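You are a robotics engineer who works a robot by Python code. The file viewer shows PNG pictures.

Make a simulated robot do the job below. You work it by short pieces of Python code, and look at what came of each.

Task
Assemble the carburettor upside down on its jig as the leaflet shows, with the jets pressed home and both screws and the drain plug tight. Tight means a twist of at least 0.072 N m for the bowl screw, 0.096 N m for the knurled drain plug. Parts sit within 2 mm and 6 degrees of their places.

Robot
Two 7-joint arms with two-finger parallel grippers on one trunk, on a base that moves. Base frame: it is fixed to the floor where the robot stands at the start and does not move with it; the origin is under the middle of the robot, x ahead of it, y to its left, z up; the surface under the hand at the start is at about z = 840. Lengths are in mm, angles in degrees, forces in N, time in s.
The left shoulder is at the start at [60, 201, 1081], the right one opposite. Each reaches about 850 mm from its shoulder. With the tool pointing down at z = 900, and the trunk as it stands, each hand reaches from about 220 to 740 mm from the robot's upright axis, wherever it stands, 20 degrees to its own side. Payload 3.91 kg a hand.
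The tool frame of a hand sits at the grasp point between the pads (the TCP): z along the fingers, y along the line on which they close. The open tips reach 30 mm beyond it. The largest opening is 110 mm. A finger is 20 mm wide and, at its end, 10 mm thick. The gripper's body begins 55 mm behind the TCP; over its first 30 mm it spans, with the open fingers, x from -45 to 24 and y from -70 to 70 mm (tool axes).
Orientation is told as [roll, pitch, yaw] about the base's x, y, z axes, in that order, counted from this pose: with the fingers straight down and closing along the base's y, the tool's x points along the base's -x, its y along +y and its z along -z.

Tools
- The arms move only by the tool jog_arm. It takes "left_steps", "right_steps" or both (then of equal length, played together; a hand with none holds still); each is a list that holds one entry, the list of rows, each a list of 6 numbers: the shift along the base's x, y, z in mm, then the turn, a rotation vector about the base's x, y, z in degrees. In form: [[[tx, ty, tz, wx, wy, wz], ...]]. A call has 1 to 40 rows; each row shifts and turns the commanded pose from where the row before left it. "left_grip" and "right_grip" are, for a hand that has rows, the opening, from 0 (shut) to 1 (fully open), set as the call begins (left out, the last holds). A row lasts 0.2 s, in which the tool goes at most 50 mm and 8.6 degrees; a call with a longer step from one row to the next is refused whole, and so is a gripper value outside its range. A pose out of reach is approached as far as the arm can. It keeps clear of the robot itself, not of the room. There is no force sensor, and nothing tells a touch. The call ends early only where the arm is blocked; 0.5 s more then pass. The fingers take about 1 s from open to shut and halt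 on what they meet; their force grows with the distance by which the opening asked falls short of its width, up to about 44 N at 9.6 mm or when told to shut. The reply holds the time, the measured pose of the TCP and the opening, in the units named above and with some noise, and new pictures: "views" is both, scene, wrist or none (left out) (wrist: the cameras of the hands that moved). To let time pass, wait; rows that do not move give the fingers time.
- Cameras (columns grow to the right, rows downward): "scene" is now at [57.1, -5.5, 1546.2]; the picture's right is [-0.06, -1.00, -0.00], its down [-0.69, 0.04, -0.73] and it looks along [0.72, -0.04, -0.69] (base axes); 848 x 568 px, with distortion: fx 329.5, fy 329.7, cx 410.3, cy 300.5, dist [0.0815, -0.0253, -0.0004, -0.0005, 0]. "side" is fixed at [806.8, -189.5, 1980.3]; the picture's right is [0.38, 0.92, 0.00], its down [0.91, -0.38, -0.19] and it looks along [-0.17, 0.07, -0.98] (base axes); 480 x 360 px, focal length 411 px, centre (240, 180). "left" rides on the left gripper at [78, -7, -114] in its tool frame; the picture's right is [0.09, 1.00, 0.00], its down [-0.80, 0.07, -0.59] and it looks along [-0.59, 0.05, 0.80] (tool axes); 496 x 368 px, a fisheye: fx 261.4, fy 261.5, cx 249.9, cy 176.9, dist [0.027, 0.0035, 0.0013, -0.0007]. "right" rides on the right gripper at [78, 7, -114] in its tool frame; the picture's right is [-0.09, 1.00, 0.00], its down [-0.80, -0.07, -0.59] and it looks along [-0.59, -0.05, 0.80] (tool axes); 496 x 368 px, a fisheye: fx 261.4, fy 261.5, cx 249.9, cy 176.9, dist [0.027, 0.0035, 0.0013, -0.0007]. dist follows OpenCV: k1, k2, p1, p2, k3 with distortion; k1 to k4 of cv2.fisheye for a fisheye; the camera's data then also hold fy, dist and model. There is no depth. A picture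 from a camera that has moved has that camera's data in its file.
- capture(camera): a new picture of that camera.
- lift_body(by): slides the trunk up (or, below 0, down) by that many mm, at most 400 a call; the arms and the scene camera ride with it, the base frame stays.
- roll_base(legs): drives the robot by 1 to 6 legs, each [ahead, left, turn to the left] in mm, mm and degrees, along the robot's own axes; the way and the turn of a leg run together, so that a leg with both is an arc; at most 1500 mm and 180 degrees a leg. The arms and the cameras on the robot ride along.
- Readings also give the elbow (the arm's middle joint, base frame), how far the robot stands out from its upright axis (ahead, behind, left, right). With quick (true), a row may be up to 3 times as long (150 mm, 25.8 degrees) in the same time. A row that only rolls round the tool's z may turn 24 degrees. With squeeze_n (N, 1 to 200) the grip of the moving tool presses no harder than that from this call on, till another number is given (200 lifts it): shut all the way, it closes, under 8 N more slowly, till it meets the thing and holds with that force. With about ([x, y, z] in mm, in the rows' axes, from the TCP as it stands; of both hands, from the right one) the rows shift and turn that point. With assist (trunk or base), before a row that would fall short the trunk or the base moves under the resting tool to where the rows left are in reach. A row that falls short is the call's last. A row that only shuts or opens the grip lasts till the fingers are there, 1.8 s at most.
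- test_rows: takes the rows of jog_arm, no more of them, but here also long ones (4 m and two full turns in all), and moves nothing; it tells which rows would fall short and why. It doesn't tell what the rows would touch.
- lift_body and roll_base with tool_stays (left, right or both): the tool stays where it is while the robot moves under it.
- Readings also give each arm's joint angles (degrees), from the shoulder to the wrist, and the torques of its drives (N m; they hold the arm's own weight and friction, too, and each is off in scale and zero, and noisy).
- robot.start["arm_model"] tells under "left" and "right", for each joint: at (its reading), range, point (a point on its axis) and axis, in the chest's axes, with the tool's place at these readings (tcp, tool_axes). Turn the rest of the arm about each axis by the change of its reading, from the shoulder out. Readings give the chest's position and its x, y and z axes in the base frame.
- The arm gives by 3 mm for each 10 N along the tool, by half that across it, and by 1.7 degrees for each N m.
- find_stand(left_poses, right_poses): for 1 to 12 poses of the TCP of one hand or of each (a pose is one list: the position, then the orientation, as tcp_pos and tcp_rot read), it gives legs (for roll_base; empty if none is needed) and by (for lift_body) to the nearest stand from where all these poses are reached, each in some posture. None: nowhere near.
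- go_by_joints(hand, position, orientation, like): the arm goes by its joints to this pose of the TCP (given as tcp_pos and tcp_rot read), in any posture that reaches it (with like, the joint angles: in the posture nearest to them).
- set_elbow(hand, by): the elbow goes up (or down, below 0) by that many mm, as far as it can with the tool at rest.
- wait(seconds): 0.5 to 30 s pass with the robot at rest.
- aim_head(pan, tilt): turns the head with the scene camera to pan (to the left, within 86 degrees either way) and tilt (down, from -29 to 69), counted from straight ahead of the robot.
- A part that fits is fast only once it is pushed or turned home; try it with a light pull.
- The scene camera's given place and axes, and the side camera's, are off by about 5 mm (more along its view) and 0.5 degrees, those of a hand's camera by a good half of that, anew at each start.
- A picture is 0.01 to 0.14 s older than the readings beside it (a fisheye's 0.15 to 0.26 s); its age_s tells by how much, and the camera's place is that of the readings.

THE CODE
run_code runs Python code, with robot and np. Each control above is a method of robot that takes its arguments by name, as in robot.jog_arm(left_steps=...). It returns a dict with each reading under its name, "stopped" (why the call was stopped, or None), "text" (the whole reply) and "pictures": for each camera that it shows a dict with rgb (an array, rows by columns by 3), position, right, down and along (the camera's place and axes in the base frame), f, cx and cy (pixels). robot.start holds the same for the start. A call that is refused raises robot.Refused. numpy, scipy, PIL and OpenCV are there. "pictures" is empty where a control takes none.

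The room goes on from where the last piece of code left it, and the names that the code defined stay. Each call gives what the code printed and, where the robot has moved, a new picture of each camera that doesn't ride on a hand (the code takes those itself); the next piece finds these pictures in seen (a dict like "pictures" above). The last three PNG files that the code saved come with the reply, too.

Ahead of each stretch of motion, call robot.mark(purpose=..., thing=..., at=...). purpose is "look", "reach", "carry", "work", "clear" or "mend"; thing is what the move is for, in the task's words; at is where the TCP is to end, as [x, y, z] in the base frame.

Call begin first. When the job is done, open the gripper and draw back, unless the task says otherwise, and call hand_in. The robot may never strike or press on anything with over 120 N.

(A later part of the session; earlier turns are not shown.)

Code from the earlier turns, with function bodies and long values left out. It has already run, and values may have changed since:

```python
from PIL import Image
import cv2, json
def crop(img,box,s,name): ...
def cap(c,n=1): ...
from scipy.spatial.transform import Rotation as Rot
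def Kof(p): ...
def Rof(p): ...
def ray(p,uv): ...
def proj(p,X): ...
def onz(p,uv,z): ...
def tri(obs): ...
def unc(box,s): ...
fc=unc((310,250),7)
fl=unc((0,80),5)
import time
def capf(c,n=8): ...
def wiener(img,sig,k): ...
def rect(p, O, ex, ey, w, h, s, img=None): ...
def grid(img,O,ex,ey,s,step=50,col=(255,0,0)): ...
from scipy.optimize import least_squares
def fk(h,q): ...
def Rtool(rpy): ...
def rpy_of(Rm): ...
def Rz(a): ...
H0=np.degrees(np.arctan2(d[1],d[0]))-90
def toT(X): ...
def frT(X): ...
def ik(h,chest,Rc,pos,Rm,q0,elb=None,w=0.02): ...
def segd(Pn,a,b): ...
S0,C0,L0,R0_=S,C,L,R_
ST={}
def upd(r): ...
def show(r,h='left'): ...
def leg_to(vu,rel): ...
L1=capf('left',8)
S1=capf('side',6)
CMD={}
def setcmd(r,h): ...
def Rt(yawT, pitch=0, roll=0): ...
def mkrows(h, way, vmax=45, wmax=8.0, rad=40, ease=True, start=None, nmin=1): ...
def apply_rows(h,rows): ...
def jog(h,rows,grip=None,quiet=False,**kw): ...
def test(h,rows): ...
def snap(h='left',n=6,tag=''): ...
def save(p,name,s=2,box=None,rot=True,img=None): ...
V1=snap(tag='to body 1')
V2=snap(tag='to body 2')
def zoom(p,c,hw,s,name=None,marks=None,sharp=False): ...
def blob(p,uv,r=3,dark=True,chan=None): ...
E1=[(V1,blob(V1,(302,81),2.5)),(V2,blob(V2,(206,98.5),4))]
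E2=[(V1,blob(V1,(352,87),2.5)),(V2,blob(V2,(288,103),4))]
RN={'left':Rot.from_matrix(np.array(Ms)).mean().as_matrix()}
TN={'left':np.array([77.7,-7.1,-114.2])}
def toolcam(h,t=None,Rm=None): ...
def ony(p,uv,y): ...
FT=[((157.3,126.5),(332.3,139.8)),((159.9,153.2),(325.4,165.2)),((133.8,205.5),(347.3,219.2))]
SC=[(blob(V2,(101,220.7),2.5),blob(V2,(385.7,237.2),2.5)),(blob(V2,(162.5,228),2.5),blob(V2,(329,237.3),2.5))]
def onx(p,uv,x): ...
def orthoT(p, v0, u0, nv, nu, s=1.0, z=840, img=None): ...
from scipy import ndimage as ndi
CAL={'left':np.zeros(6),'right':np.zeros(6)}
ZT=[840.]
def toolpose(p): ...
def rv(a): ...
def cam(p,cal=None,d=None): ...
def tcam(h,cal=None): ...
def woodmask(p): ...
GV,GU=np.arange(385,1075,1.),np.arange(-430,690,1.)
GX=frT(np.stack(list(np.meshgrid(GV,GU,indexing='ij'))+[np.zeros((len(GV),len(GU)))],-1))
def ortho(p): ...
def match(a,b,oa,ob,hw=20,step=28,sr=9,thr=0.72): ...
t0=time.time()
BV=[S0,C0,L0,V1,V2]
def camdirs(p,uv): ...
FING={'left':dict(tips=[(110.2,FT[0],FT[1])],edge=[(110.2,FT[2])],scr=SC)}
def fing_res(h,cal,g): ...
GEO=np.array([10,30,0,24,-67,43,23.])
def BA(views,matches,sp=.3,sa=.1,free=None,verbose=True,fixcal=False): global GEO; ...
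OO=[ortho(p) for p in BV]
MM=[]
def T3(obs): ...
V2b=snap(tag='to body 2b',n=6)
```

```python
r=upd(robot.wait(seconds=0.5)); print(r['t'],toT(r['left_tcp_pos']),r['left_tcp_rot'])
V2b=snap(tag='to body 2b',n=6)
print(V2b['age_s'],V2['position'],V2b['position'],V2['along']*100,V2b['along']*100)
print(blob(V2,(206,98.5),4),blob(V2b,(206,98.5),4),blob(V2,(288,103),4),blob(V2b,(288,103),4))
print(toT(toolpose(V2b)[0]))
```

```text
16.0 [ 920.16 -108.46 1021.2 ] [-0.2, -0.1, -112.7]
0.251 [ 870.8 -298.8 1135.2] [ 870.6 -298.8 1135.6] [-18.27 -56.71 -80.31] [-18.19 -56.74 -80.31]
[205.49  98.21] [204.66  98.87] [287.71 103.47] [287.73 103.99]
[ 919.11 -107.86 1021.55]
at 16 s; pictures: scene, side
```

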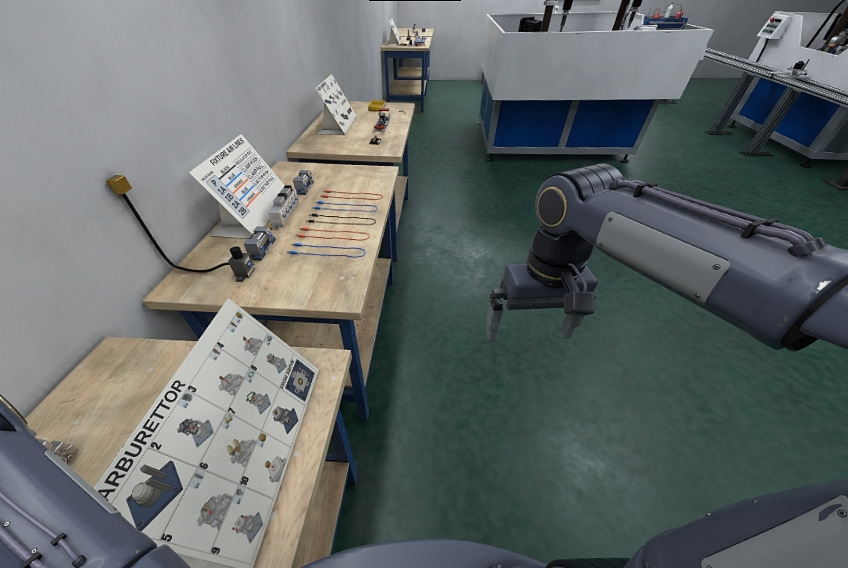

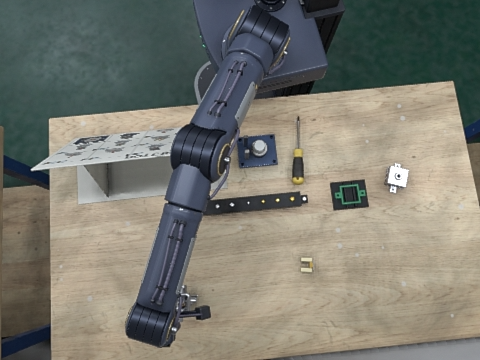

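```python
import inspect
V1['loose']=4; V2['loose']=4
_src=None
def BA(views,matches,sp=.3,sa=.1,free=None,verbose=True,fixcal=False):
    global GEO
    hs=[] if fixcal else sorted({p['h'] for p in views if 'h' in p and p['h'] in FING})
    free=views if free is None else free
    idx={id(p):k for k,p in enumerate(free)}; n0=6*len(hs)+(0 if fixcal else 8)
    x0=np.concatenate([CAL[h] for h in hs]+([] if fixcal else [GEO,ZT])+[p.get('d',np.zeros(6)) for p in free])
    if fixcal: matches=[m for m in matches if id(m['a']) in idx or id(m['b']) in idx]
    for m in matches:
        if 'da' not in m: m['da']=camdirs(m['a'],m['ua']); m['db']=camdirs(m['b'],m['ub'])
    def pose(p,x):
        cal=x[6*hs.index(p['h']):][:6] if p.get('h') in hs else None
        d=x[n0+6*idx[id(p)]:][:6] if id(p) in idx else None
        q=cam(p,cal,d); return q['position'],Rof(q)
    allv={id(p):p for m in matches for p in(m['a'],m['b'])}
    def mres(m,A,B,z):
        def pl(P_,d): w=d@P_[1]; return P_[0]+w*((z-P_[0][2])/w[:,2])[:,None]
        e=toT(pl(A,m['da'])-pl(B,m['db']))[:,:2]; return np.einsum('nij,nj->ni',m['W'],e)
    SD=np.concatenate([np.array([sp*p.get('loose',1)]*3+[sa*p.get('loose',1)**.5]*3 if 'h' in p else [5,5,7,.5,.5,.5]) for p in free])
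    def prior(x):
        out=[np.zeros(1)]
        for k,h in enumerate(hs):
            c=x[6*k:][:6]; out+= [c/[2.5,2.5,2.5,.3,.3,.3],fing_res(h,c,x[n0-8:n0-1])]
        if not fixcal: g=x[n0-8:n0]; out.append((g-[10,30,0,24,-67,43,23,840])/[.6,.3,.15,5,8,8,8,2.0])
        return np.concatenate(out)
    x=x0.copy(); N=len(x); I=np.eye(N)*1e-3
    for it in range(5):
        z=ZT[0] if fixcal else x[n0-1]
        PS={k:pose(p,x) for k,p in allv.items()}; DP={}
        for k,p in allv.items():
            cols=[]
            if p.get('h') in hs: cols+=list(range(6*hs.index(p['h']),6*hs.index(p['h'])+6))
            if k in idx: cols+=list(range(n0+6*idx[k],n0+6*idx[k]+6))
            DP[k]={c:pose(p,x+I[c]) for c in cols}
        r0=prior(x); Jp=np.zeros((len(r0),N))
        for c in range(n0): Jp[:,c]=(prior(x+I[c])-r0)/1e-3
        Hh=Jp.T@Jp; b=Jp.T@r0; allr=[]
        Hh[np.arange(n0,N),np.arange(n0,N)]+=1/SD**2; b[n0:]+=x[n0:]/SD**2
        for m in matches:
            ka,kb=id(m['a']),id(m['b']); r=mres(m,PS[ka],PS[kb],z); nr=np.linalg.norm(r,axis=1); m['nr']=nr
            w=.7/np.sqrt(1+(nr/(1.5 if it>1 else 20))**2); cols=sorted(set(DP[ka])|set(DP[kb]))
            J=[(mres(m,DP[ka].get(c,PS[ka]),DP[kb].get(c,PS[kb]),z)-r)/1e-3 for c in cols]
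            if not fixcal: cols.append(n0-1); J.append((mres(m,PS[ka],PS[kb],z+1e-3)-r)/1e-3)
            allr.append(nr)
            if not cols: continue
            J=(np.array(J)*w[None,:,None]).reshape(len(cols),-1).T
            Hh[np.ix_(cols,cols)]+=J.T@J; b[cols]+=J.T@(r*w[:,None]).ravel()
        x=x-np.linalg.solve(Hh,b)
    sd=np.sqrt(np.diag(np.linalg.inv(Hh)))
    for k,h in enumerate(hs):
        CAL[h]=x[6*k:][:6].copy()
        if verbose: print('CAL',h,CAL[h],'sd',sd[6*k:][:6],'fing',np.abs(fing_res(h,CAL[h],x[n0-8:n0-1])).max().round(2))
    if not fixcal:
        GEO=x[n0-8:n0-1].copy(); ZT[0]=float(x[n0-1])
        if verbose: print('GEO',GEO,'ZT %.2f +- %.2f'%(ZT[0],sd[n0-1]))
    for n_,p in enumerate(free):
        k=n0+6*idx[id(p)]; p['d']=x[k:k+6].copy()
        if verbose and n_>=len(free)-(verbose if verbose is not True else 99): print('  view',p.get('tag',''),'dT',toT(p['d'][:3]),toT(p['d'][3:]),'sd',sd[k:k+6])
    if verbose and allr: print('median res %.2f'%np.median(np.concatenate(allr)))
def addview(p,nmax=6,full=False,verbose=1):
    o=ortho(p); ov=[(o['m']&x['m']).astype(float)/np.maximum(np.maximum(o['res'],x['res']),1)**2 for x in OO]; ov=[a.sum() for a in ov]
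    ks=[k for k in np.argsort(ov)[::-1][:nmax] if ov[k]>500]
    if 0 not in ks: ks.append(0)
    n=[]
    for k in ks:
        m=match(p,BV[k],o,OO[k])
        if m: MM.append(m); n.append(len(m['ua']))
    BV.append(p); o['res']=o['res'].astype(np.float32); OO.append(o)
    if verbose: print('matches',n)
    if full: BA(BV,MM,verbose=verbose)
    else: BA(BV,MM,free=[p],fixcal=True,verbose=verbose)
addview(V2b,full=True,verbose=True)
E1.append((V2b,blob(V2b,(206,98.5),4)));E2.append((V2b,blob(V2b,(288,103),4)))
a,b=T3(E1),T3(E2); print(a,b)
bc=(a[0]+b[0])/2; d=b[0]-a[0]; print(bc,np.degrees(np.arctan2(d[1],d[0])),np.linalg.norm(d))
BP={}
for nm,o in dict(main=[(V1,(327.5,84.7)),(V2,(246.6,100.8))],pilot=[(V1,(325.6,94.3)),(V2,(245.7,115.6))],seat=[(V1,(327.8,76.2)),(V2,(248,86.1))]).items():
    if nm!='seat': o=[(p,blob(p,uv,4 if p is V2 else 2.6)) for p,uv in o]
    X=T3(o); BP[nm]=X[0]-bc; print(nm,X,X[0]-bc)
print('ear corners',toT(onz(cam(V2),[(197,89),(196.8,106.3),(297,94),(295.5,112)],bc[2]))-bc)
print('rim',toT(onz(cam(V2),[(217,98),(277.5,103),(248,70.5),(245,126.5)],bc[2]))-bc)
```

```text
matches [70, 58, 69]
CAL left [ 2.62  2.57  1.35 -0.23  0.22  0.03] sd [0.31 0.24 0.55 0.06 0.07 0.06] fing 0.56
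GEO [  9.69  29.93   0.06  25.24 -64.46  43.83  24.07] ZT 838.35 +- 0.68
  view  dT [ 1.36  5.95 -2.61] [-0.12  0.25  0.05] sd [2.56 1.45 1.14 0.07 0.13 0.05]
  view  dT [-6.22  2.51 -0.42] [ 0.    0.02 -0.22] sd [0.99 1.4  1.48 0.08 0.09 0.08]
  view  dT [ 0.02 -0.09  0.25] [-0.04 -0.03 -0.03] sd [0.3  0.29 0.27 0.07 0.07 0.06]
  view to body 1 dT [ 0.84  1.81 -2.37] [ 0.07 -0.03  0.05] sd [0.39 0.33 0.3  0.07 0.07 0.06]
  view to body 2 dT [-0.36 -0.04  1.87] [ 0.02 -0.03 -0.03] sd [0.3  0.3  0.27 0.07 0.06 0.06]
  view to body 2b dT [-0.04 -0.05 -0.18] [-0.01 -0.06 -0.01] sd [0.28 0.28 0.26 0.07 0.06 0.06]
median res 0.39
(array([885.1 , -98.67, 927.55]), array([ 0.  ,  0.01, -0.03,  0.06,  0.03, -0.08])) (array([ 953.92, -103.87,  928.18]), array([ 0.03,  0.11,  0.09, -0.08, -0.14, -0.09]))
[ 919.51 -101.27  927.86] -4.321541580584912 69.01309488274481
main (array([ 919.27, -101.15,  930.25]), array([ 0.  ,  0.01, -0.01, -0.02])) [-0.24  0.12  2.38]
pilot (array([ 918.64, -114.96,  928.81]), array([-0.  , -0.01,  0.  ,  0.02])) [ -0.87 -13.69   0.94]
seat (array([920.76, -91.09, 922.25]), array([-0.04, -0.37,  0.09,  0.57])) [ 1.25 10.17 -5.61]
ear corners [[-40.75  11.19   0.  ]
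 [-42.43  -4.2    0.  ]
 [ 41.72   5.82   0.  ]
 [ 41.57 -10.48   0.  ]]
rim [[-24.63   2.58   0.  ]
 [ 25.73  -2.48   0.  ]
 [  1.39  25.46   0.  ]
 [ -1.85 -24.31   0.  ]]
at 16 s; pictures: none, as the robot has not moved
```

```python
Z2=np.zeros((2,6))
OFF={'left':np.array([-1.5,.4,1.4]),'right':np.zeros(3)}   # measured minus commanded, bench frame
def go(h,way,grip=None,settle=2,**kw):
    mk={k:kw.pop(k) for k in('vmax','wmax','rad','ease','nmin') if k in kw}
    rows=mkrows(h,[(frT(np.array(w[0],float)),w[1]) for w in way],**mk)
    rows=np.vstack([rows,np.zeros((settle,6))]) if settle else rows
    return jog(h,rows,grip,**kw)
def look(h='left',tag='',n=6,full=False,reg=True,verbose=1):
    p=snap(h,n,tag)
    if reg: addview(p,full=full,verbose=verbose)
    t,Rw=cam(p)['T']; t0,_=toolpose(p)
    print('tool T',toT(t),'(read',toT(t0),') off',toT(t-CMD[h][0]),'rot off',toT(np.degrees(Rot.from_matrix(Rw@CMD[h][1].T).as_rotvec())))
    return p
def intool(p,XT):
    t,Rw=cam(p)['T']; return (frT(XT)-t)@Rw
tgt=np.array([919.5,-101.3,942])
r=go('left',[(tgt+[0,0,40]-OFF['left'],Rt(-94.3)),(tgt-OFF['left'],None)],grip=98,vmax=25)
V3=look(tag='at body',full=True); save(V3,'a.png')
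E1.append((V3,blob(V3,proj(cam(V3),frT(a[0]))[0],6)));E2.append((V3,blob(V3,proj(cam(V3),frT(b[0]))[0],6)))
a,b=T3(E1),T3(E2); print(a,b,intool(V3,a[0]),intool(V3,b[0]))
zoom(V3,(245,150),(120,75),6,'b.png')
```

```text
left t 17.4 T [ 921.55 -101.75  941.3 ] meas-cmd [ 0.55 -0.05  0.7 ] [-0.08  0.21 -0.3 ] w 98.2 q [50.0, 58.5, -23.8, 32.0, 10.8, 74.1, -74.2] elb [ 637.    6. 1234.]
matches [34, 33, 34, 36]
CAL left [ 2.48  2.5   1.2  -0.25  0.29  0.  ] sd [0.29 0.22 0.54 0.05 0.06 0.06] fing 0.47
GEO [  9.7   29.92   0.06  24.96 -64.38  43.99  24.16] ZT 837.20 +- 0.63
  view at body dT [-0.91  0.17  0.55] [0.07 0.04 0.01] sd [0.21 0.22 0.2  0.06 0.05 0.05]
median res 0.42
tool T [ 920.86 -101.25  941.38] (read [ 921.77 -101.42  940.83] ) off [-0.14  0.45  0.78] rot off [-0.02  0.3  -0.29]
(array([886.  , -99.14, 926.29]), array([-0.03,  0.02,  0.05,  0.02,  0.15, -0.11, -0.23,  0.07])) (array([ 955.1 , -104.44,  926.59]), array([-0.08,  0.1 ,  0.11, -0.15, -0.09, -0.16,  0.15,  0.23])) [ -0.67 -34.84  15.27] [-0.42 34.46 14.61]
at 17 s; pictures: scene, side, a.png, b.png
```

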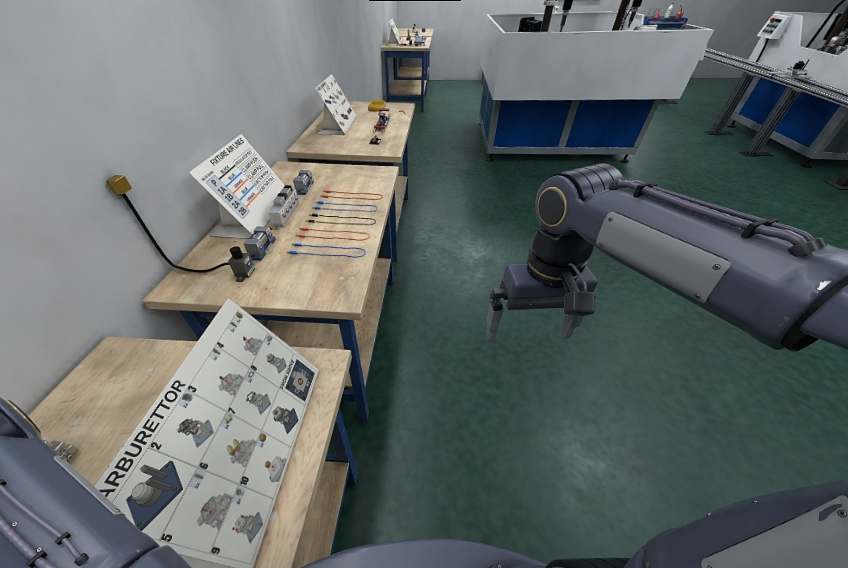

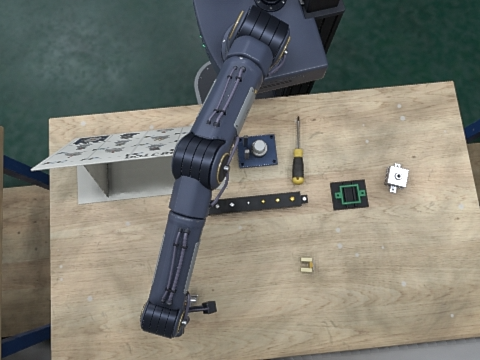

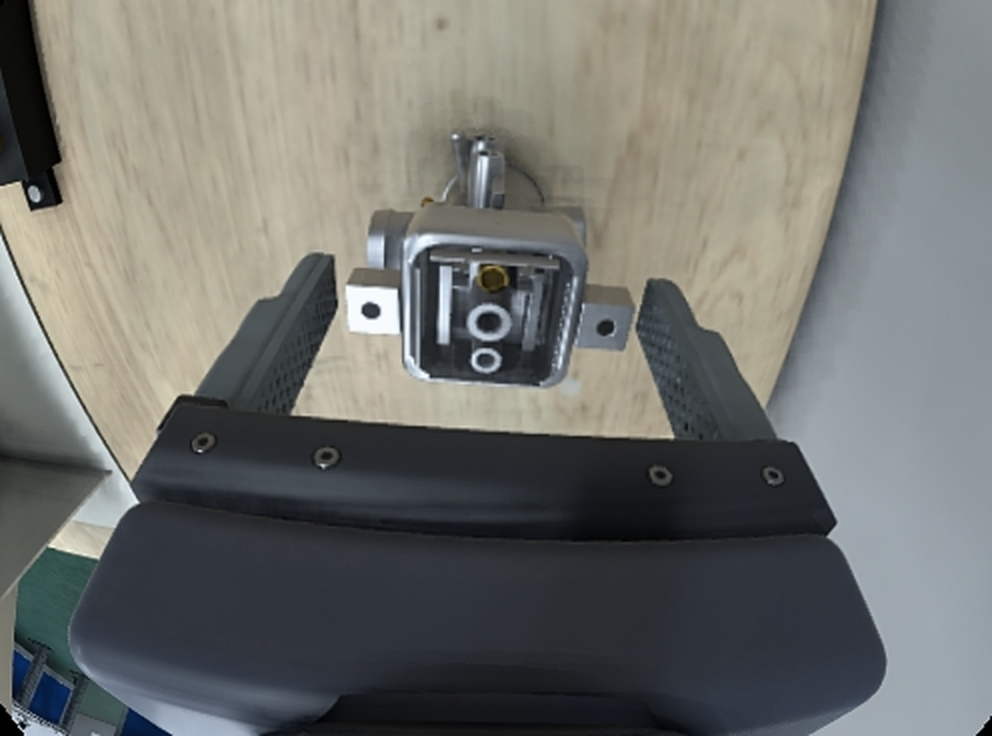

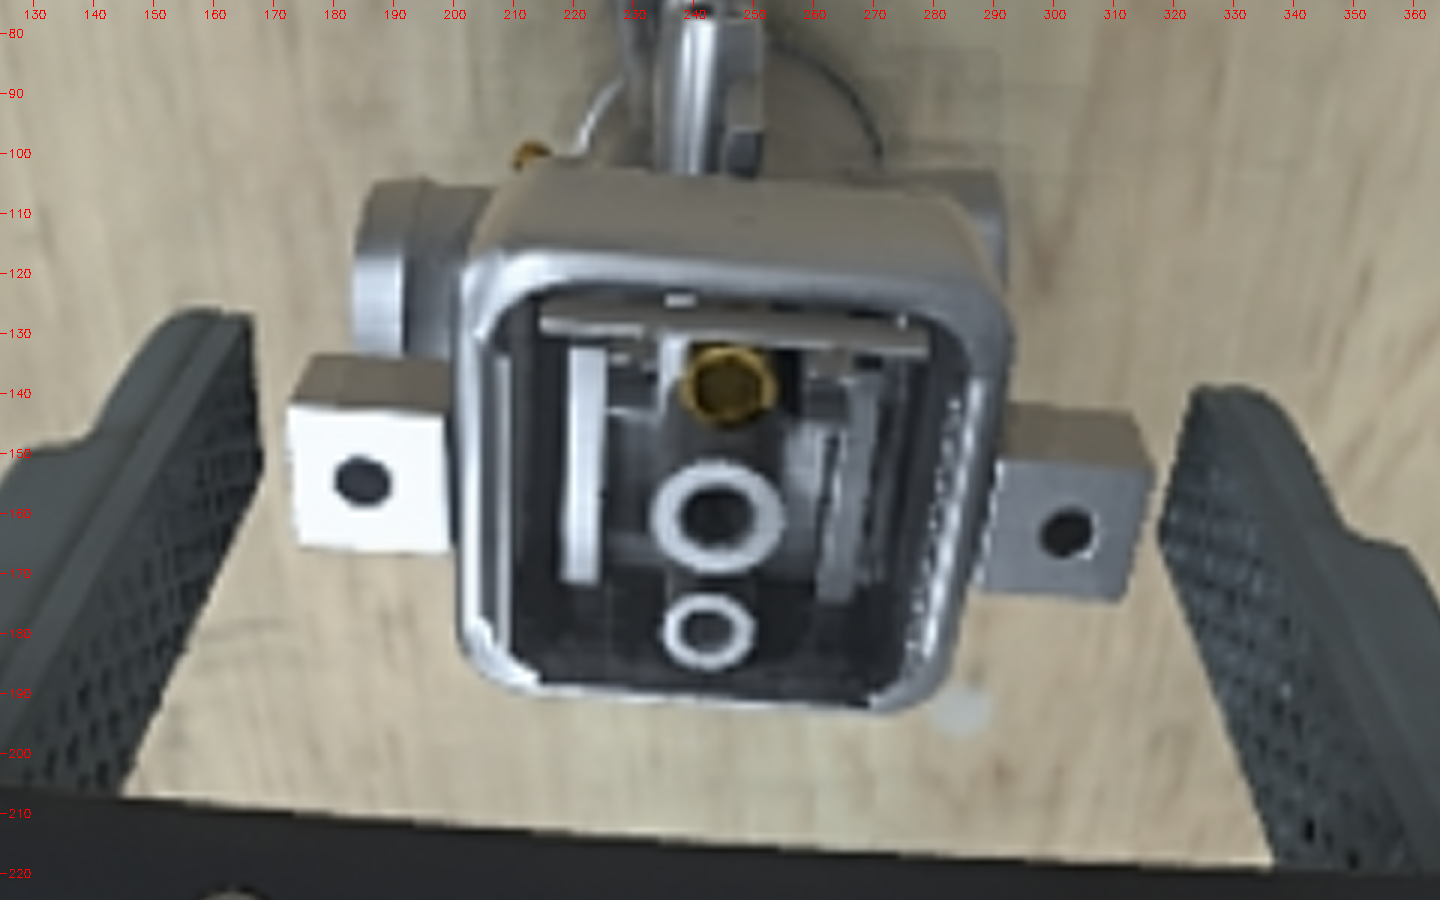

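```python
tq0=np.array(ST['left_joint torques'])
r=jog('left',np.zeros((1,6)),grip=0)
V4=snap(tag='body gripped',n=4)
robot.mark(purpose='carry',thing='carburettor body',at=frT([533,136,980]).tolist())
h1=blob(V4,E1[-1][1],6);h2=blob(V4,E2[-1][1],6); print(E1[-1][1],h1,E2[-1][1],h2)
save(V4,'a.png')
```

```text
left t 18.8 T [ 921.36 -101.81  941.3 ] meas-cmd [ 0.36 -0.11  0.7 ] [ 0.11  0.09 -0.  ] w 83.4 q [49.8, 58.4, -24.0, 32.2, 10.7, 73.9, -73.8] elb [ 640.    2. 1234.]
[185.   154.86] [184.69 155.  ] [302.24 163.36] [302.47 164.09]
at 19 s; pictures: scene, side, a.png
```

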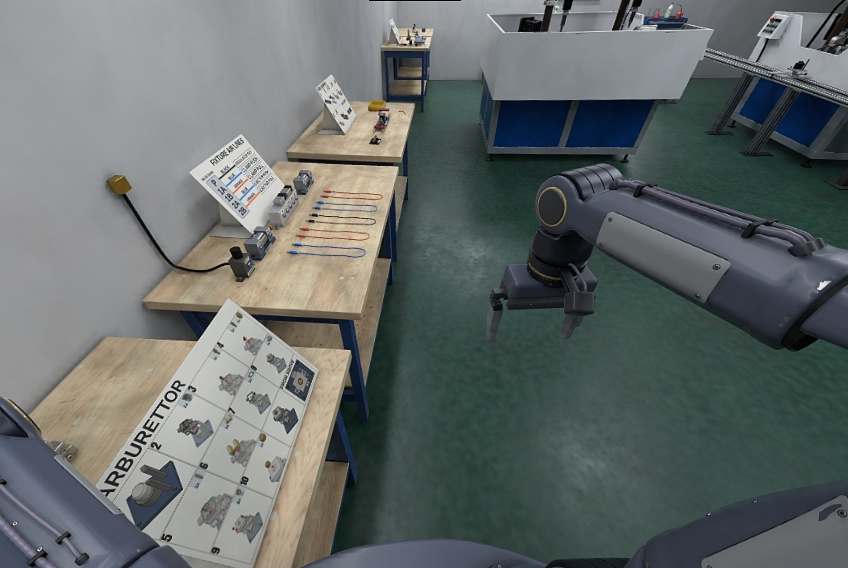

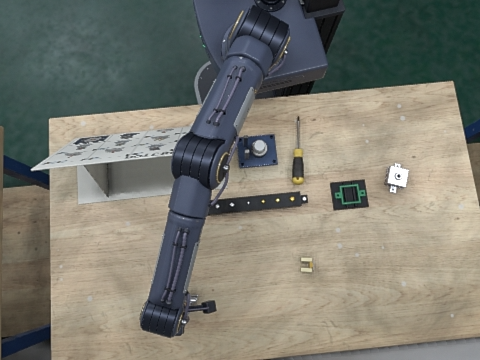

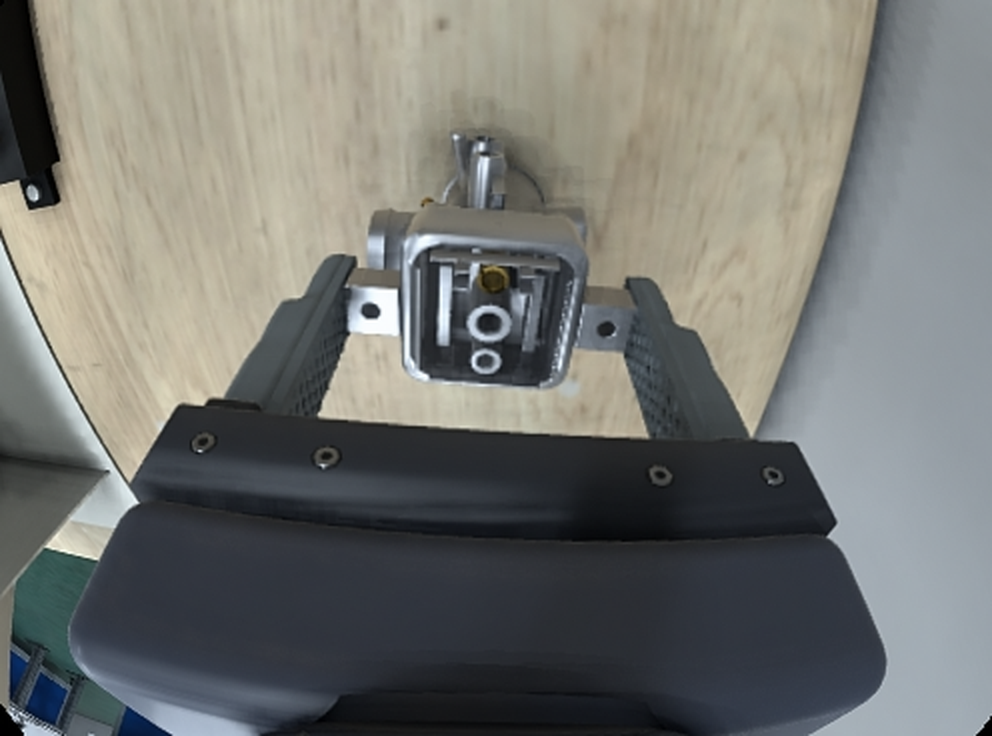

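```python
rows=mkrows('left',[(frT([915,-100,1040]),Rt(-94.3)),(frT([760,140,1075]),Rt(-30))],rad=70,vmax=40,wmax=6)
test('left',rows)
r=jog('left',np.vstack([rows,Z2[:1]]))
V5=snap(tag='carry',n=4); save(V5,'a.png'); print(blob(V5,h1,6),blob(V5,h2,6),h1,h2)
S1['d']=S0['d']; S2=capf('side',4); S2['d']=S0['d']
ch=np.array(ST['chest position']); Rc=Rz(ST['robot x, y, heading'][2])
def rob_rect(p,ch,Rc,z):
    return rect(cam(p),np.r_[ch[:2],z]+Rc@[350,350,0],Rc@[0,-1,0],Rc@[-1,0,0],700,700,1)
A_=rob_rect(S0,np.array([1.8,.7,0]),np.eye(3),150); B_=rob_rect(S1,ch,Rc,150)
im=np.hstack([A_,B_]).copy()
for k in range(0,700,50):
    for o in(0,700): cv2.line(im,(o+k,0),(o+k,700),(255,0,0) if k==350 else (90,90,0),1)
    cv2.line(im,(0,k),(1400,k),(255,0,0) if k==350 else (90,90,0),1)
Image.fromarray(im).save('b.png')
```

```text
15 rows: every row is in reach
left t 22.2 T [ 759.6   140.02 1077.5 ] meas-cmd [-0.4   0.02  2.5 ] [-0.14 -0.04 -0.  ] w 83.4 q [38.2, 8.2, -45.4, 96.1, 4.0, 58.1, -32.2] elb [ 496.  133. 1447.]
[184.8  154.97] [302.69 164.  ] [184.69 155.  ] [302.47 164.09]
at 22 s; pictures: scene, side, a.png, b.png
```

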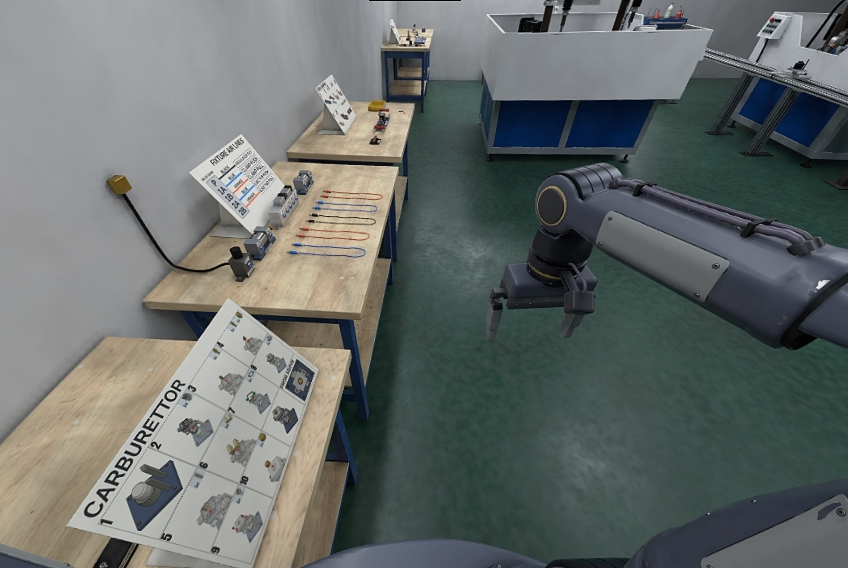

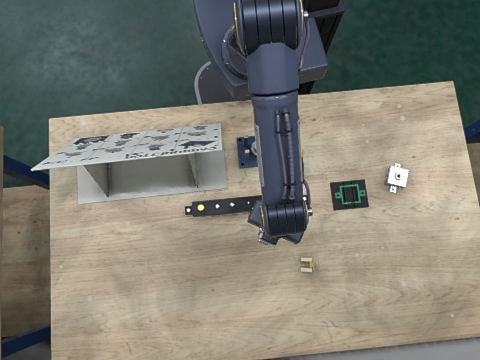

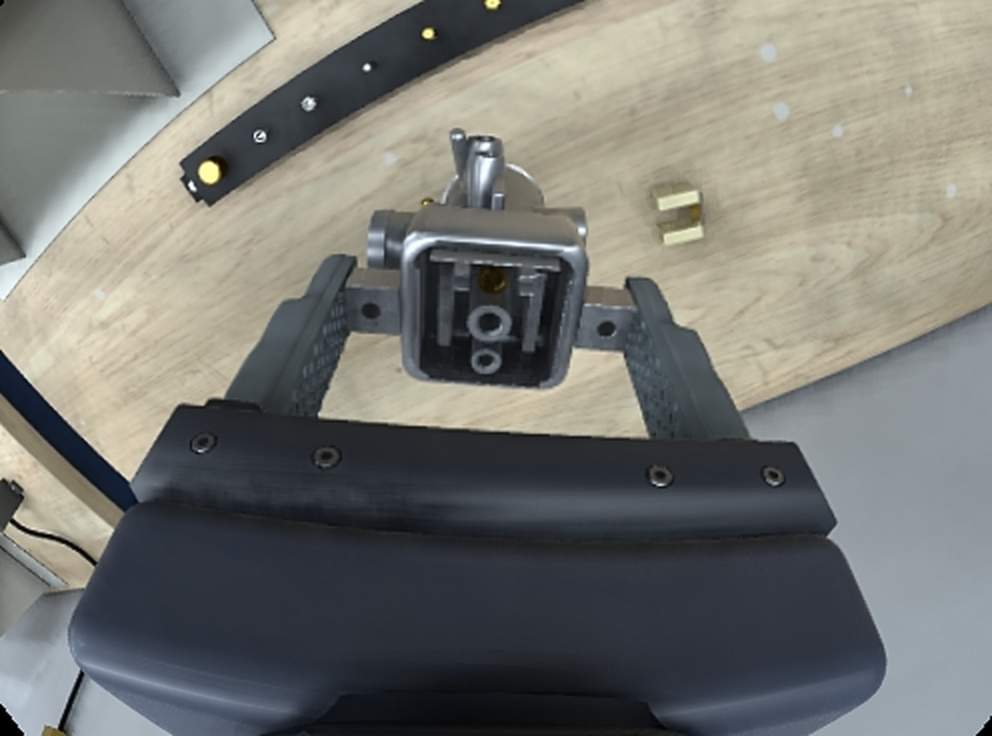

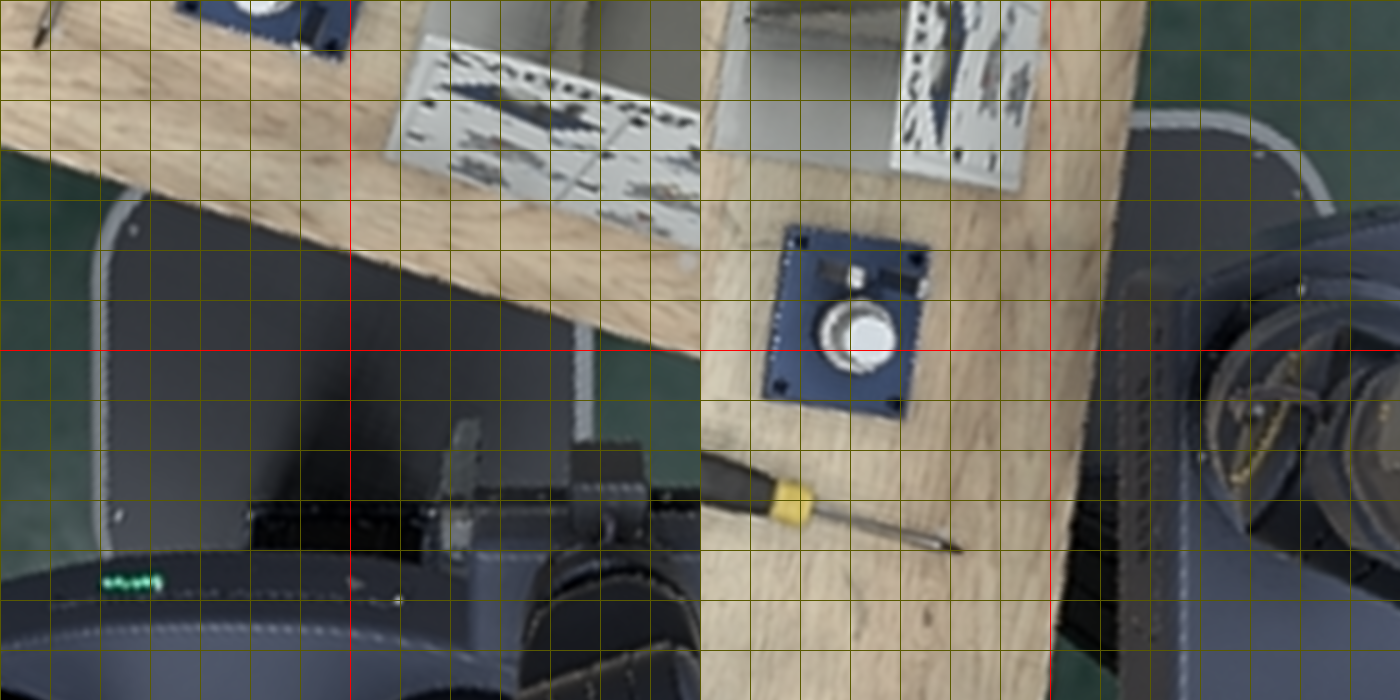

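```python
def legs_to(lst):
    x,y=ST['chest position'][:2]; hd=ST['robot x, y, heading'][2]; legs=[]
    for v_,u_,rel in lst:
        G=frT([v_,u_,0]); g=G-[x,y,0]; d=(Rz(hd).T@g)[:2]; th=np.radians(H0+rel-hd)
        V=np.eye(2) if abs(th)<1e-6 else np.array([[np.sin(th)/th,-(1-np.cos(th))/th],[(1-np.cos(th))/th,np.sin(th)/th]])
        w=np.linalg.solve(V,d); legs.append([float(w[0]),float(w[1]),float(np.degrees(th))]); x,y=G[:2]; hd=H0+rel
    return legs
legs=legs_to([(104,180,-60),(105,182,-33)]); print(legs)
r=upd(robot.roll_base(legs=legs,tool_stays='left')); print(r['text']); print(toT(r['chest position'])); show(r,'both')
```

```text
[[-13.92963562075593, -34.07801650397521, 21.501612047694906], [-0.769494370927955, 2.121660302690656, 27.0]]
t: 29.9
left_tcp_pos: [767.3, -90.0, 1077.8]
left_tcp_rot: [0.0, -0.2, -47.0]
left_gripper_width: 83.4
left_joint angles: [-5.9, 41.5, -24.4, 66.7, -3.9, 69.9, -7.8]
left_joint torques: [-6.05, -14.88, 0.98, -7.12, 0.09, 0.08, -0.1]
left_elbow: [538.6, 96.6, 1390.6]
right_tcp_pos: [237.8, -293.4, 1227.4]
right_tcp_rot: [0.0, 0.1, -50.5]
right_gripper_width: 110.0
right_joint angles: [-1.7, 5.9, 14.4, 95.5, -20.8, 85.0, 19.2]
right_joint torques: [-2.92, -7.24, 2.95, -6.73, 0.04, -0.03, 0.01]
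right_elbow: [-29.3, -129.5, 1462.1]
trunk travel left (down, up): [-588.0, 2.0]
robot x, y, heading: [154.0, 143.9, -50.1]
stands out: [619.0, 287.0, 380.0, 387.0]
chest position: [155.1, 142.7, 1143.0]
chest axes: [[0.6385, -0.7696, -0.002], [0.7696, 0.6385, -0.0001], [0.0014, -0.0015, 1.0]]
head pan, tilt: [-3.5, 43.4]
[ 106.29  181.99 1143.  ]
stopped: None | t 29.9
left T [ 759.85  139.57 1077.8 ] rot [0.0, -0.2, -47.0] w 83.4 q [-5.9, 41.5, -24.4, 66.7, -3.9, 69.9, -7.8] elbowT [ 486.  251. 1391.]
right T [ 313.55 -210.52 1227.4 ] rot [0.0, 0.1, -50.5] w 110.0 q [-1.7, 5.9, 14.4, 95.5, -20.8, 85.0, 19.2] elbowT [  10. -132. 1462.]
at 30 s; pictures: scene, side
```

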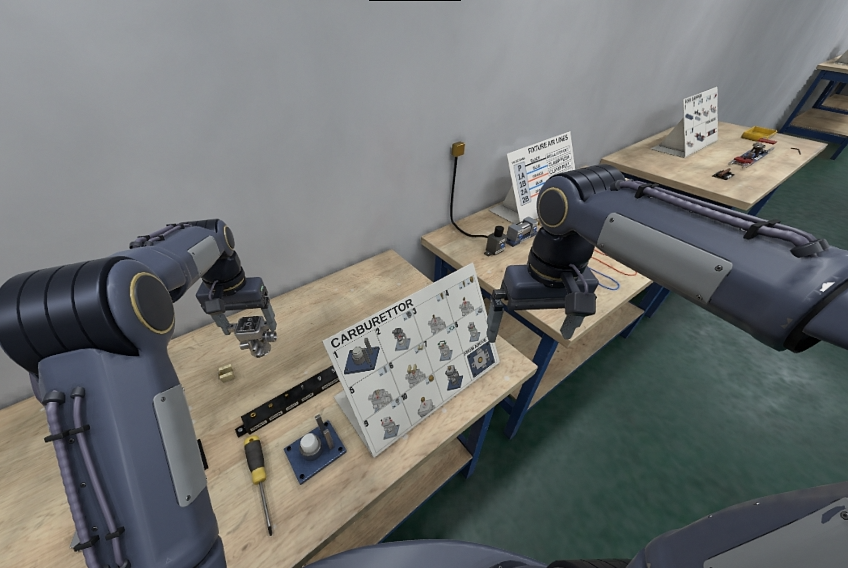

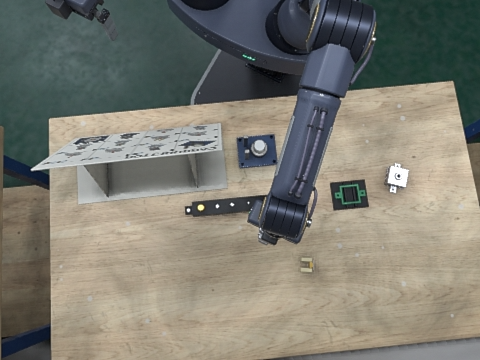

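```python
setcmd(ST,'right')
C2=capf('scene',6); C2['tag']='scene B'
def addfixed(p,sr=16):
    o=ortho(p); m=match(p,BV[0],o,OO[0],sr=sr)
    BA([p],[m],free=[p],fixcal=True,verbose=False); addview(p)
addfixed(C2)
r=go('left',[([588,141,1070],Rt(0))],vmax=40,wmax=6)
V6=look(tag='to jig 1',full=True); save(V6,'a.png')
zoom(V6,(248,60),(110,60),6,'b.png'); zoom(C2,(315,448),(40,40),12,'c.png')
```

```text
matches [88, 23, 23]
  view scene B dT [-5.73  7.93 -1.45] [ 0.02 -0.15 -0.21] sd [0.45 0.48 0.71 0.03 0.04 0.02]
median res 1.32
left t 32.6 T [ 588.8   140.21 1071.9 ] meas-cmd [ 0.8  -0.79  1.9 ] [ 0.  -0.1  0.2] w 83.4 q [-30.5, 22.9, -34.5, 106.1, -9.1, 54.1, 37.0] elb [ 383.  295. 1461.]
matches [89, 40, 11, 29, 13, 10]
CAL left [ 2.76  2.36  0.98 -0.29  0.25 -0.01] sd [0.27 0.2  0.52 0.04 0.05 0.06] fing 0.75
GEO [  9.71  29.92   0.14  24.19 -63.74  44.8   24.6 ] ZT 837.45 +- 0.56
  view to jig 1 dT [-0.23 -0.34 -0.36] [ 0.05 -0.08  0.07] sd [0.23 0.23 0.19 0.05 0.06 0.05]
median res 0.58
tool T [ 587.51  139.59 1070.91] (read [ 587.74  139.93 1071.27] ) off [-0.49 -1.41  0.91] rot off [ 0.01 -0.21  0.18]
at 33 s; pictures: scene, side, a.png, b.png, c.png
```

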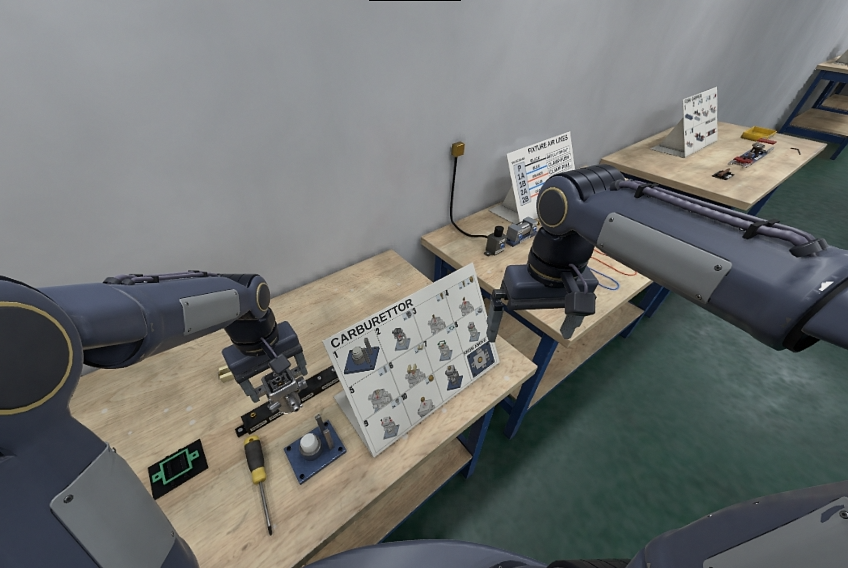

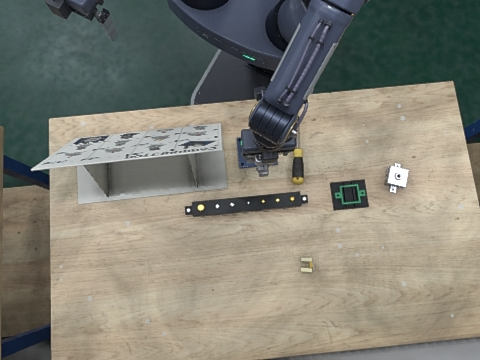

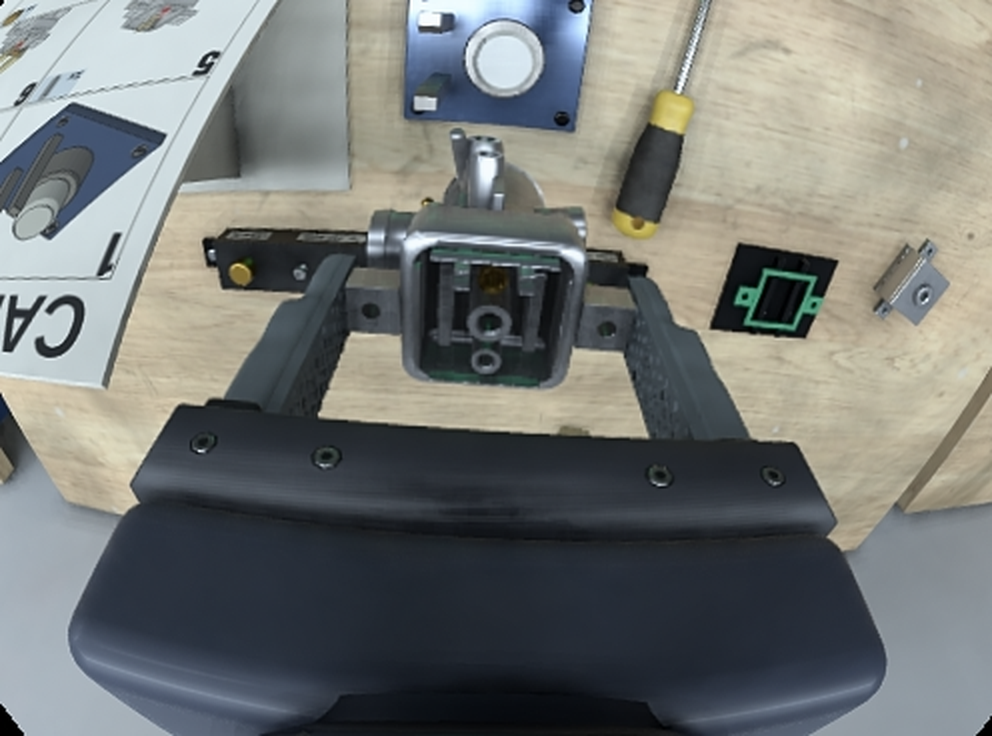

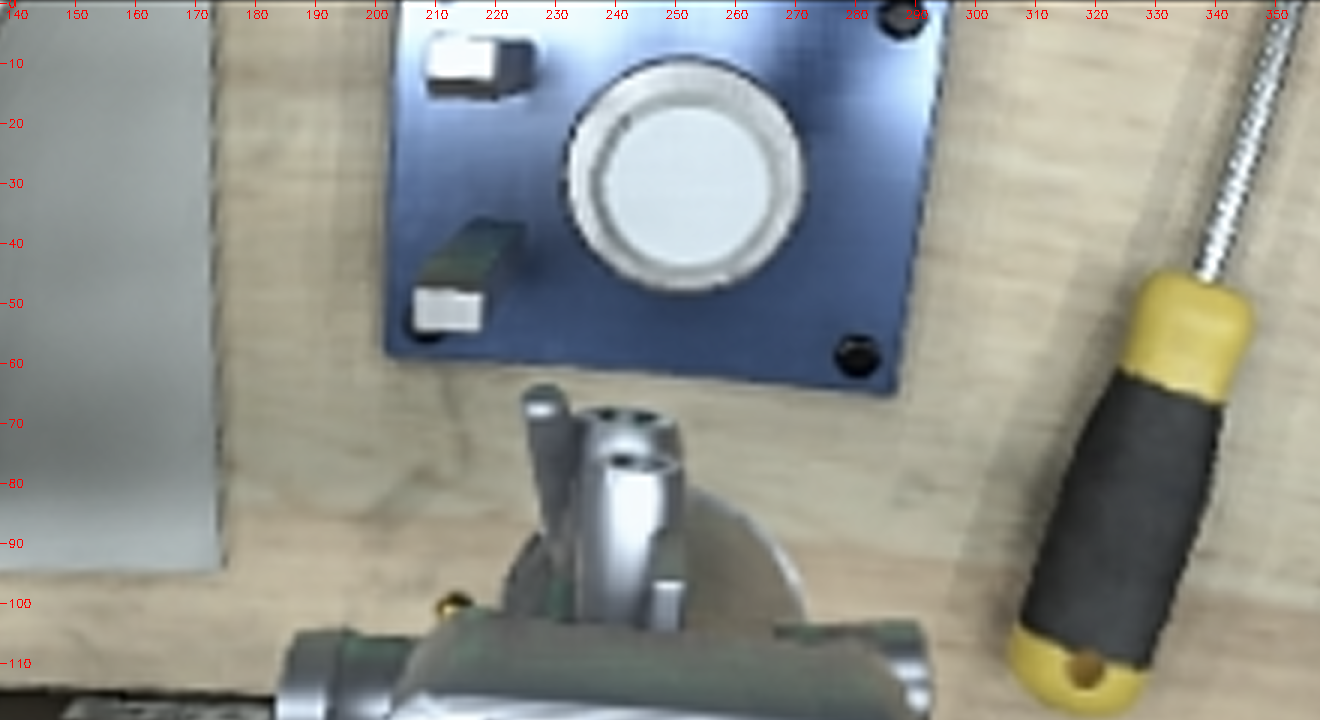

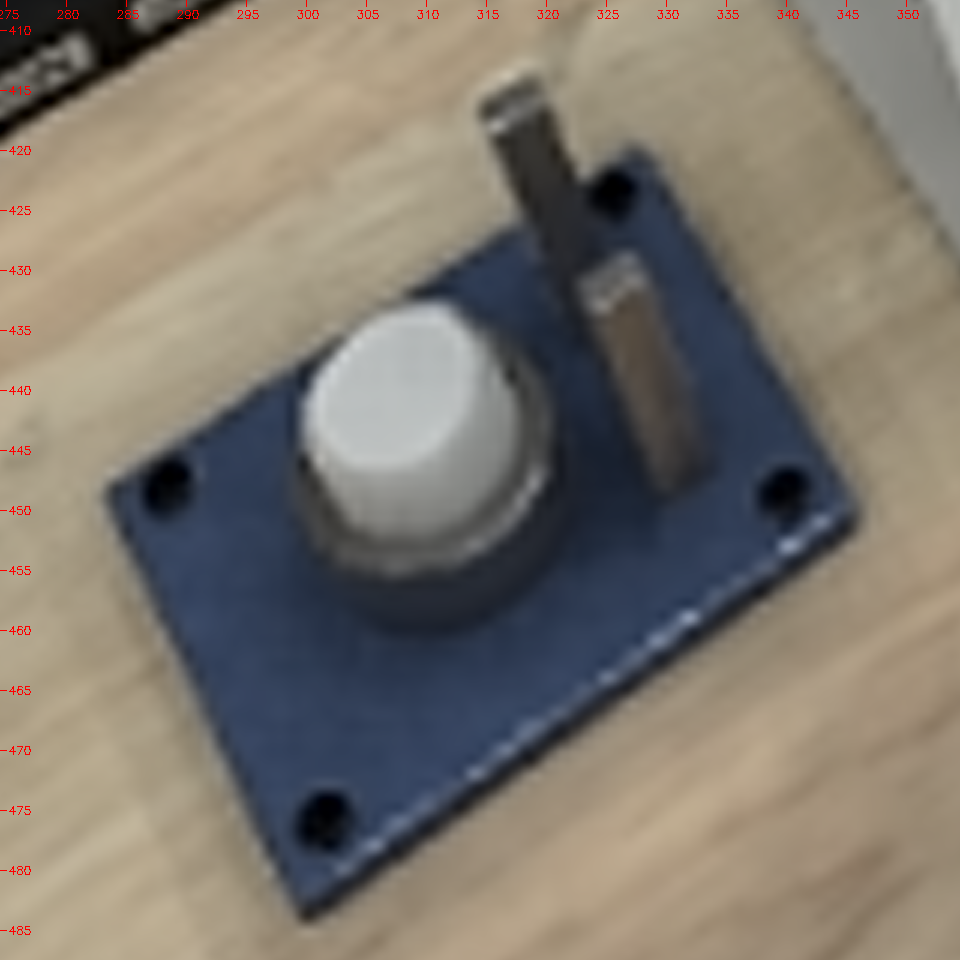

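```python
def samp(g,uv): 
    uv=np.asarray(uv,np.float32); sh=uv.shape[:-1]; uv=uv.reshape(-1,1,2)
    o=np.concatenate([cv2.remap(g,uv[i:i+30000,:,0],uv[i:i+30000,:,1],cv2.INTER_CUBIC) for i in range(0,len(uv),30000)])
    return o.reshape(*sh,-1)
def circ(c,r,ang,F=None):
    a=np.radians(np.asarray(ang,float)); X=np.c_[c[0]+r*np.cos(a),c[1]+r*np.sin(a),np.full(len(a),c[2])]
    return frT(X) if F is None else F(X)
def edges(q,img,X,Xo,sr=2.5,sign=0,chan=None,minv=4):
    # edge points near projected X, searched toward projected Xo (outward)
    uv=proj(q,X); n=proj(q,Xo)-uv; n/=np.linalg.norm(n,axis=1)[:,None]
    s=np.arange(-sr-.6,sr+.61,.1); g=img if chan is None else chan(img).astype(np.float32)
    v_=samp(g,uv[:,None]+s[None,:,None]*n[:,None]); dv=v_[:,10:]-v_[:,:-10]; sc=s[5:-5]
    mag=np.linalg.norm(dv,axis=2)/np.sqrt(dv.shape[2]) if sign==0 else sign*dv.mean(2)
    k=mag.argmax(1); ok=(k>0)&(k<len(sc)-1)&(mag.max(1)>minv)
    return (uv+sc[k][:,None]*n)[ok],ok,n[ok]
def fitcirc(obs,c,r,fix=(),F=None,sr=2.5,it=3,verbose=True):
    # obs: (cam, angles, sign[, chan]); c in bench frame (or F's frame)
    x=np.r_[c,r].astype(float); fr=[i for i in range(4) if 'xyzr'[i] not in fix]
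    for k in range(it):
        E=[]
        for o in obs:
            q,ang,sg=o[:3]; ang=np.asarray(ang,float)
            uv,ok,n=edges(q,q['f32'],circ(x[:3],x[3],ang,F),circ(x[:3],x[3]+.2,ang,F),sr if k==0 else min(sr,1.5),sg,o[3] if len(o)>3 else None)
            E.append((q,ang[ok],uv))
        def res(y):
            xx=x.copy(); xx[fr]=y; out=[]
            for q,ang,uv in E:
                if len(ang)==0: continue
                P_=proj(q,circ(xx[:3],xx[3],ang,F)); t=proj(q,circ(xx[:3],xx[3],ang+1,F))-P_; t/=np.linalg.norm(t,axis=1)[:,None]
                out.append((uv-P_)[:,0]*t[:,1]-(uv-P_)[:,1]*t[:,0])
            return np.concatenate(out)
        s=least_squares(res,x[fr],loss='soft_l1',f_scale=.25); x[fr]=s.x
    if verbose: print('circle',x,'n',[len(e[1]) for e in E],'medres %.2f'%np.median(np.abs(s.fun)))
    return x
A360=np.arange(0,360,6.)
def ring(q,x,F=None,col=(255,0,255)): return (proj(q,circ(x[:3],x[3],np.arange(0,361,5),F)),col)
cV6,cC2,cC0,cS0,cL0=[cam(p) for p in(V6,C2,C0,S0,L0)]
X0=T3([(V6,(252,30.3)),(C2,(307.5,440)),(C0,fc(672,716))]); print(X0)
pt=fitcirc([(cV6,A360,-1),(cC2,A360,-1),(cC0,A360,-1)],X0[0],14)
sh=fitcirc([(cV6,A360,-1),(cC2,np.arange(130,260,6),-1)],[pt[0],pt[1],878],22,sr=2)
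pn=T3([(V6,(214.5,9.3)),(C2,(325.5,431.2)),(L0,fl(518,298))]); pf=T3([(V6,(212.3,51.2)),(C2,(317,416.2)),(L0,fl(511,406))]); print(pn,pf)
for o in [[(V6,(280.3,58.7)),(C2,blob(C2,(288.3,448),3.2)),(C0,blob(C0,fc(592,709),3.2))],[(C2,blob(C2,(301.5,476),3.2)),(C0,blob(C0,fc(537,866),3.2)),(L0,blob(L0,fl(826,220),3.5))],[(C2,blob(C2,(339.8,448.5),3.2)),(C0,blob(C0,fc(787,914),3.2)),(L0,blob(L0,fl(587,145),3.5))]]: print(T3(o))
print('plate far edge',toT(onz(cV6,[(202,58.7),(286.5,65.2)],848)))
idt=lambda X:X
def intoolcam(p):
    q=tcam(p['h']); q['f32']=p['f32']; return q
tV5=intoolcam(V5); tV6=intoolcam(V6); tV4=intoolcam(V4)
bb=fitcirc([(tV5,np.r_[np.arange(15,85,3),np.arange(-80,-45,3)],0),(tV4,np.r_[np.arange(15,85,3)],0)],[-.5,0,104.3],21.5,fix='z',F=idt)
zoom(V5,(248,100),(50,40),12,'a.png',[ring(tV5,bb,idt)]); zoom(V6,(245,35),(50,35),12,'b.png',[ring(cV6,pt),ring(cV6,sh)]); zoom(C2,(315,448),(40,40),12,'c.png',[ring(cC2,pt),ring(cC2,sh)])
```

```text
(array([528.58, 140.34, 904.04]), array([-0.05, -0.16, -0.06, -0.58, -0.26,  0.36]))
circle [529.29 140.53 901.35  14.1 ] n [60, 55, 58] medres 0.18
circle [529.79 140.55 873.1   21.92] n [60, 22] medres 0.11
(array([509.28, 103.87, 926.31]), array([ 0.  , -0.05,  0.12,  0.04,  0.07,  0.17])) (array([550.07, 104.02, 926.95]), array([ 0.  ,  0.14,  0.08,  0.17, -0.06,  0.14]))
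(array([564.84, 180.27, 851.88]), array([ 0.2 ,  0.03,  0.07, -0.06,  0.02,  0.03]))
(array([493.39, 180.26, 851.63]), array([-0.09, -0.1 , -0.02, -0.01,  0.01, -0.2 ]))
(array([494.  ,  90.65, 851.42]), array([-0.02, -0.09, -0.03, -0.02,  0.04, -0.15]))
plate far edge [[573.64  81.87 848.  ]
 [573.03 189.6  848.  ]]
circle [ -2.5    1.36 104.3   22.74] n [35, 19] medres 0.40
at 33 s; pictures: a.png, b.png, c.png
```

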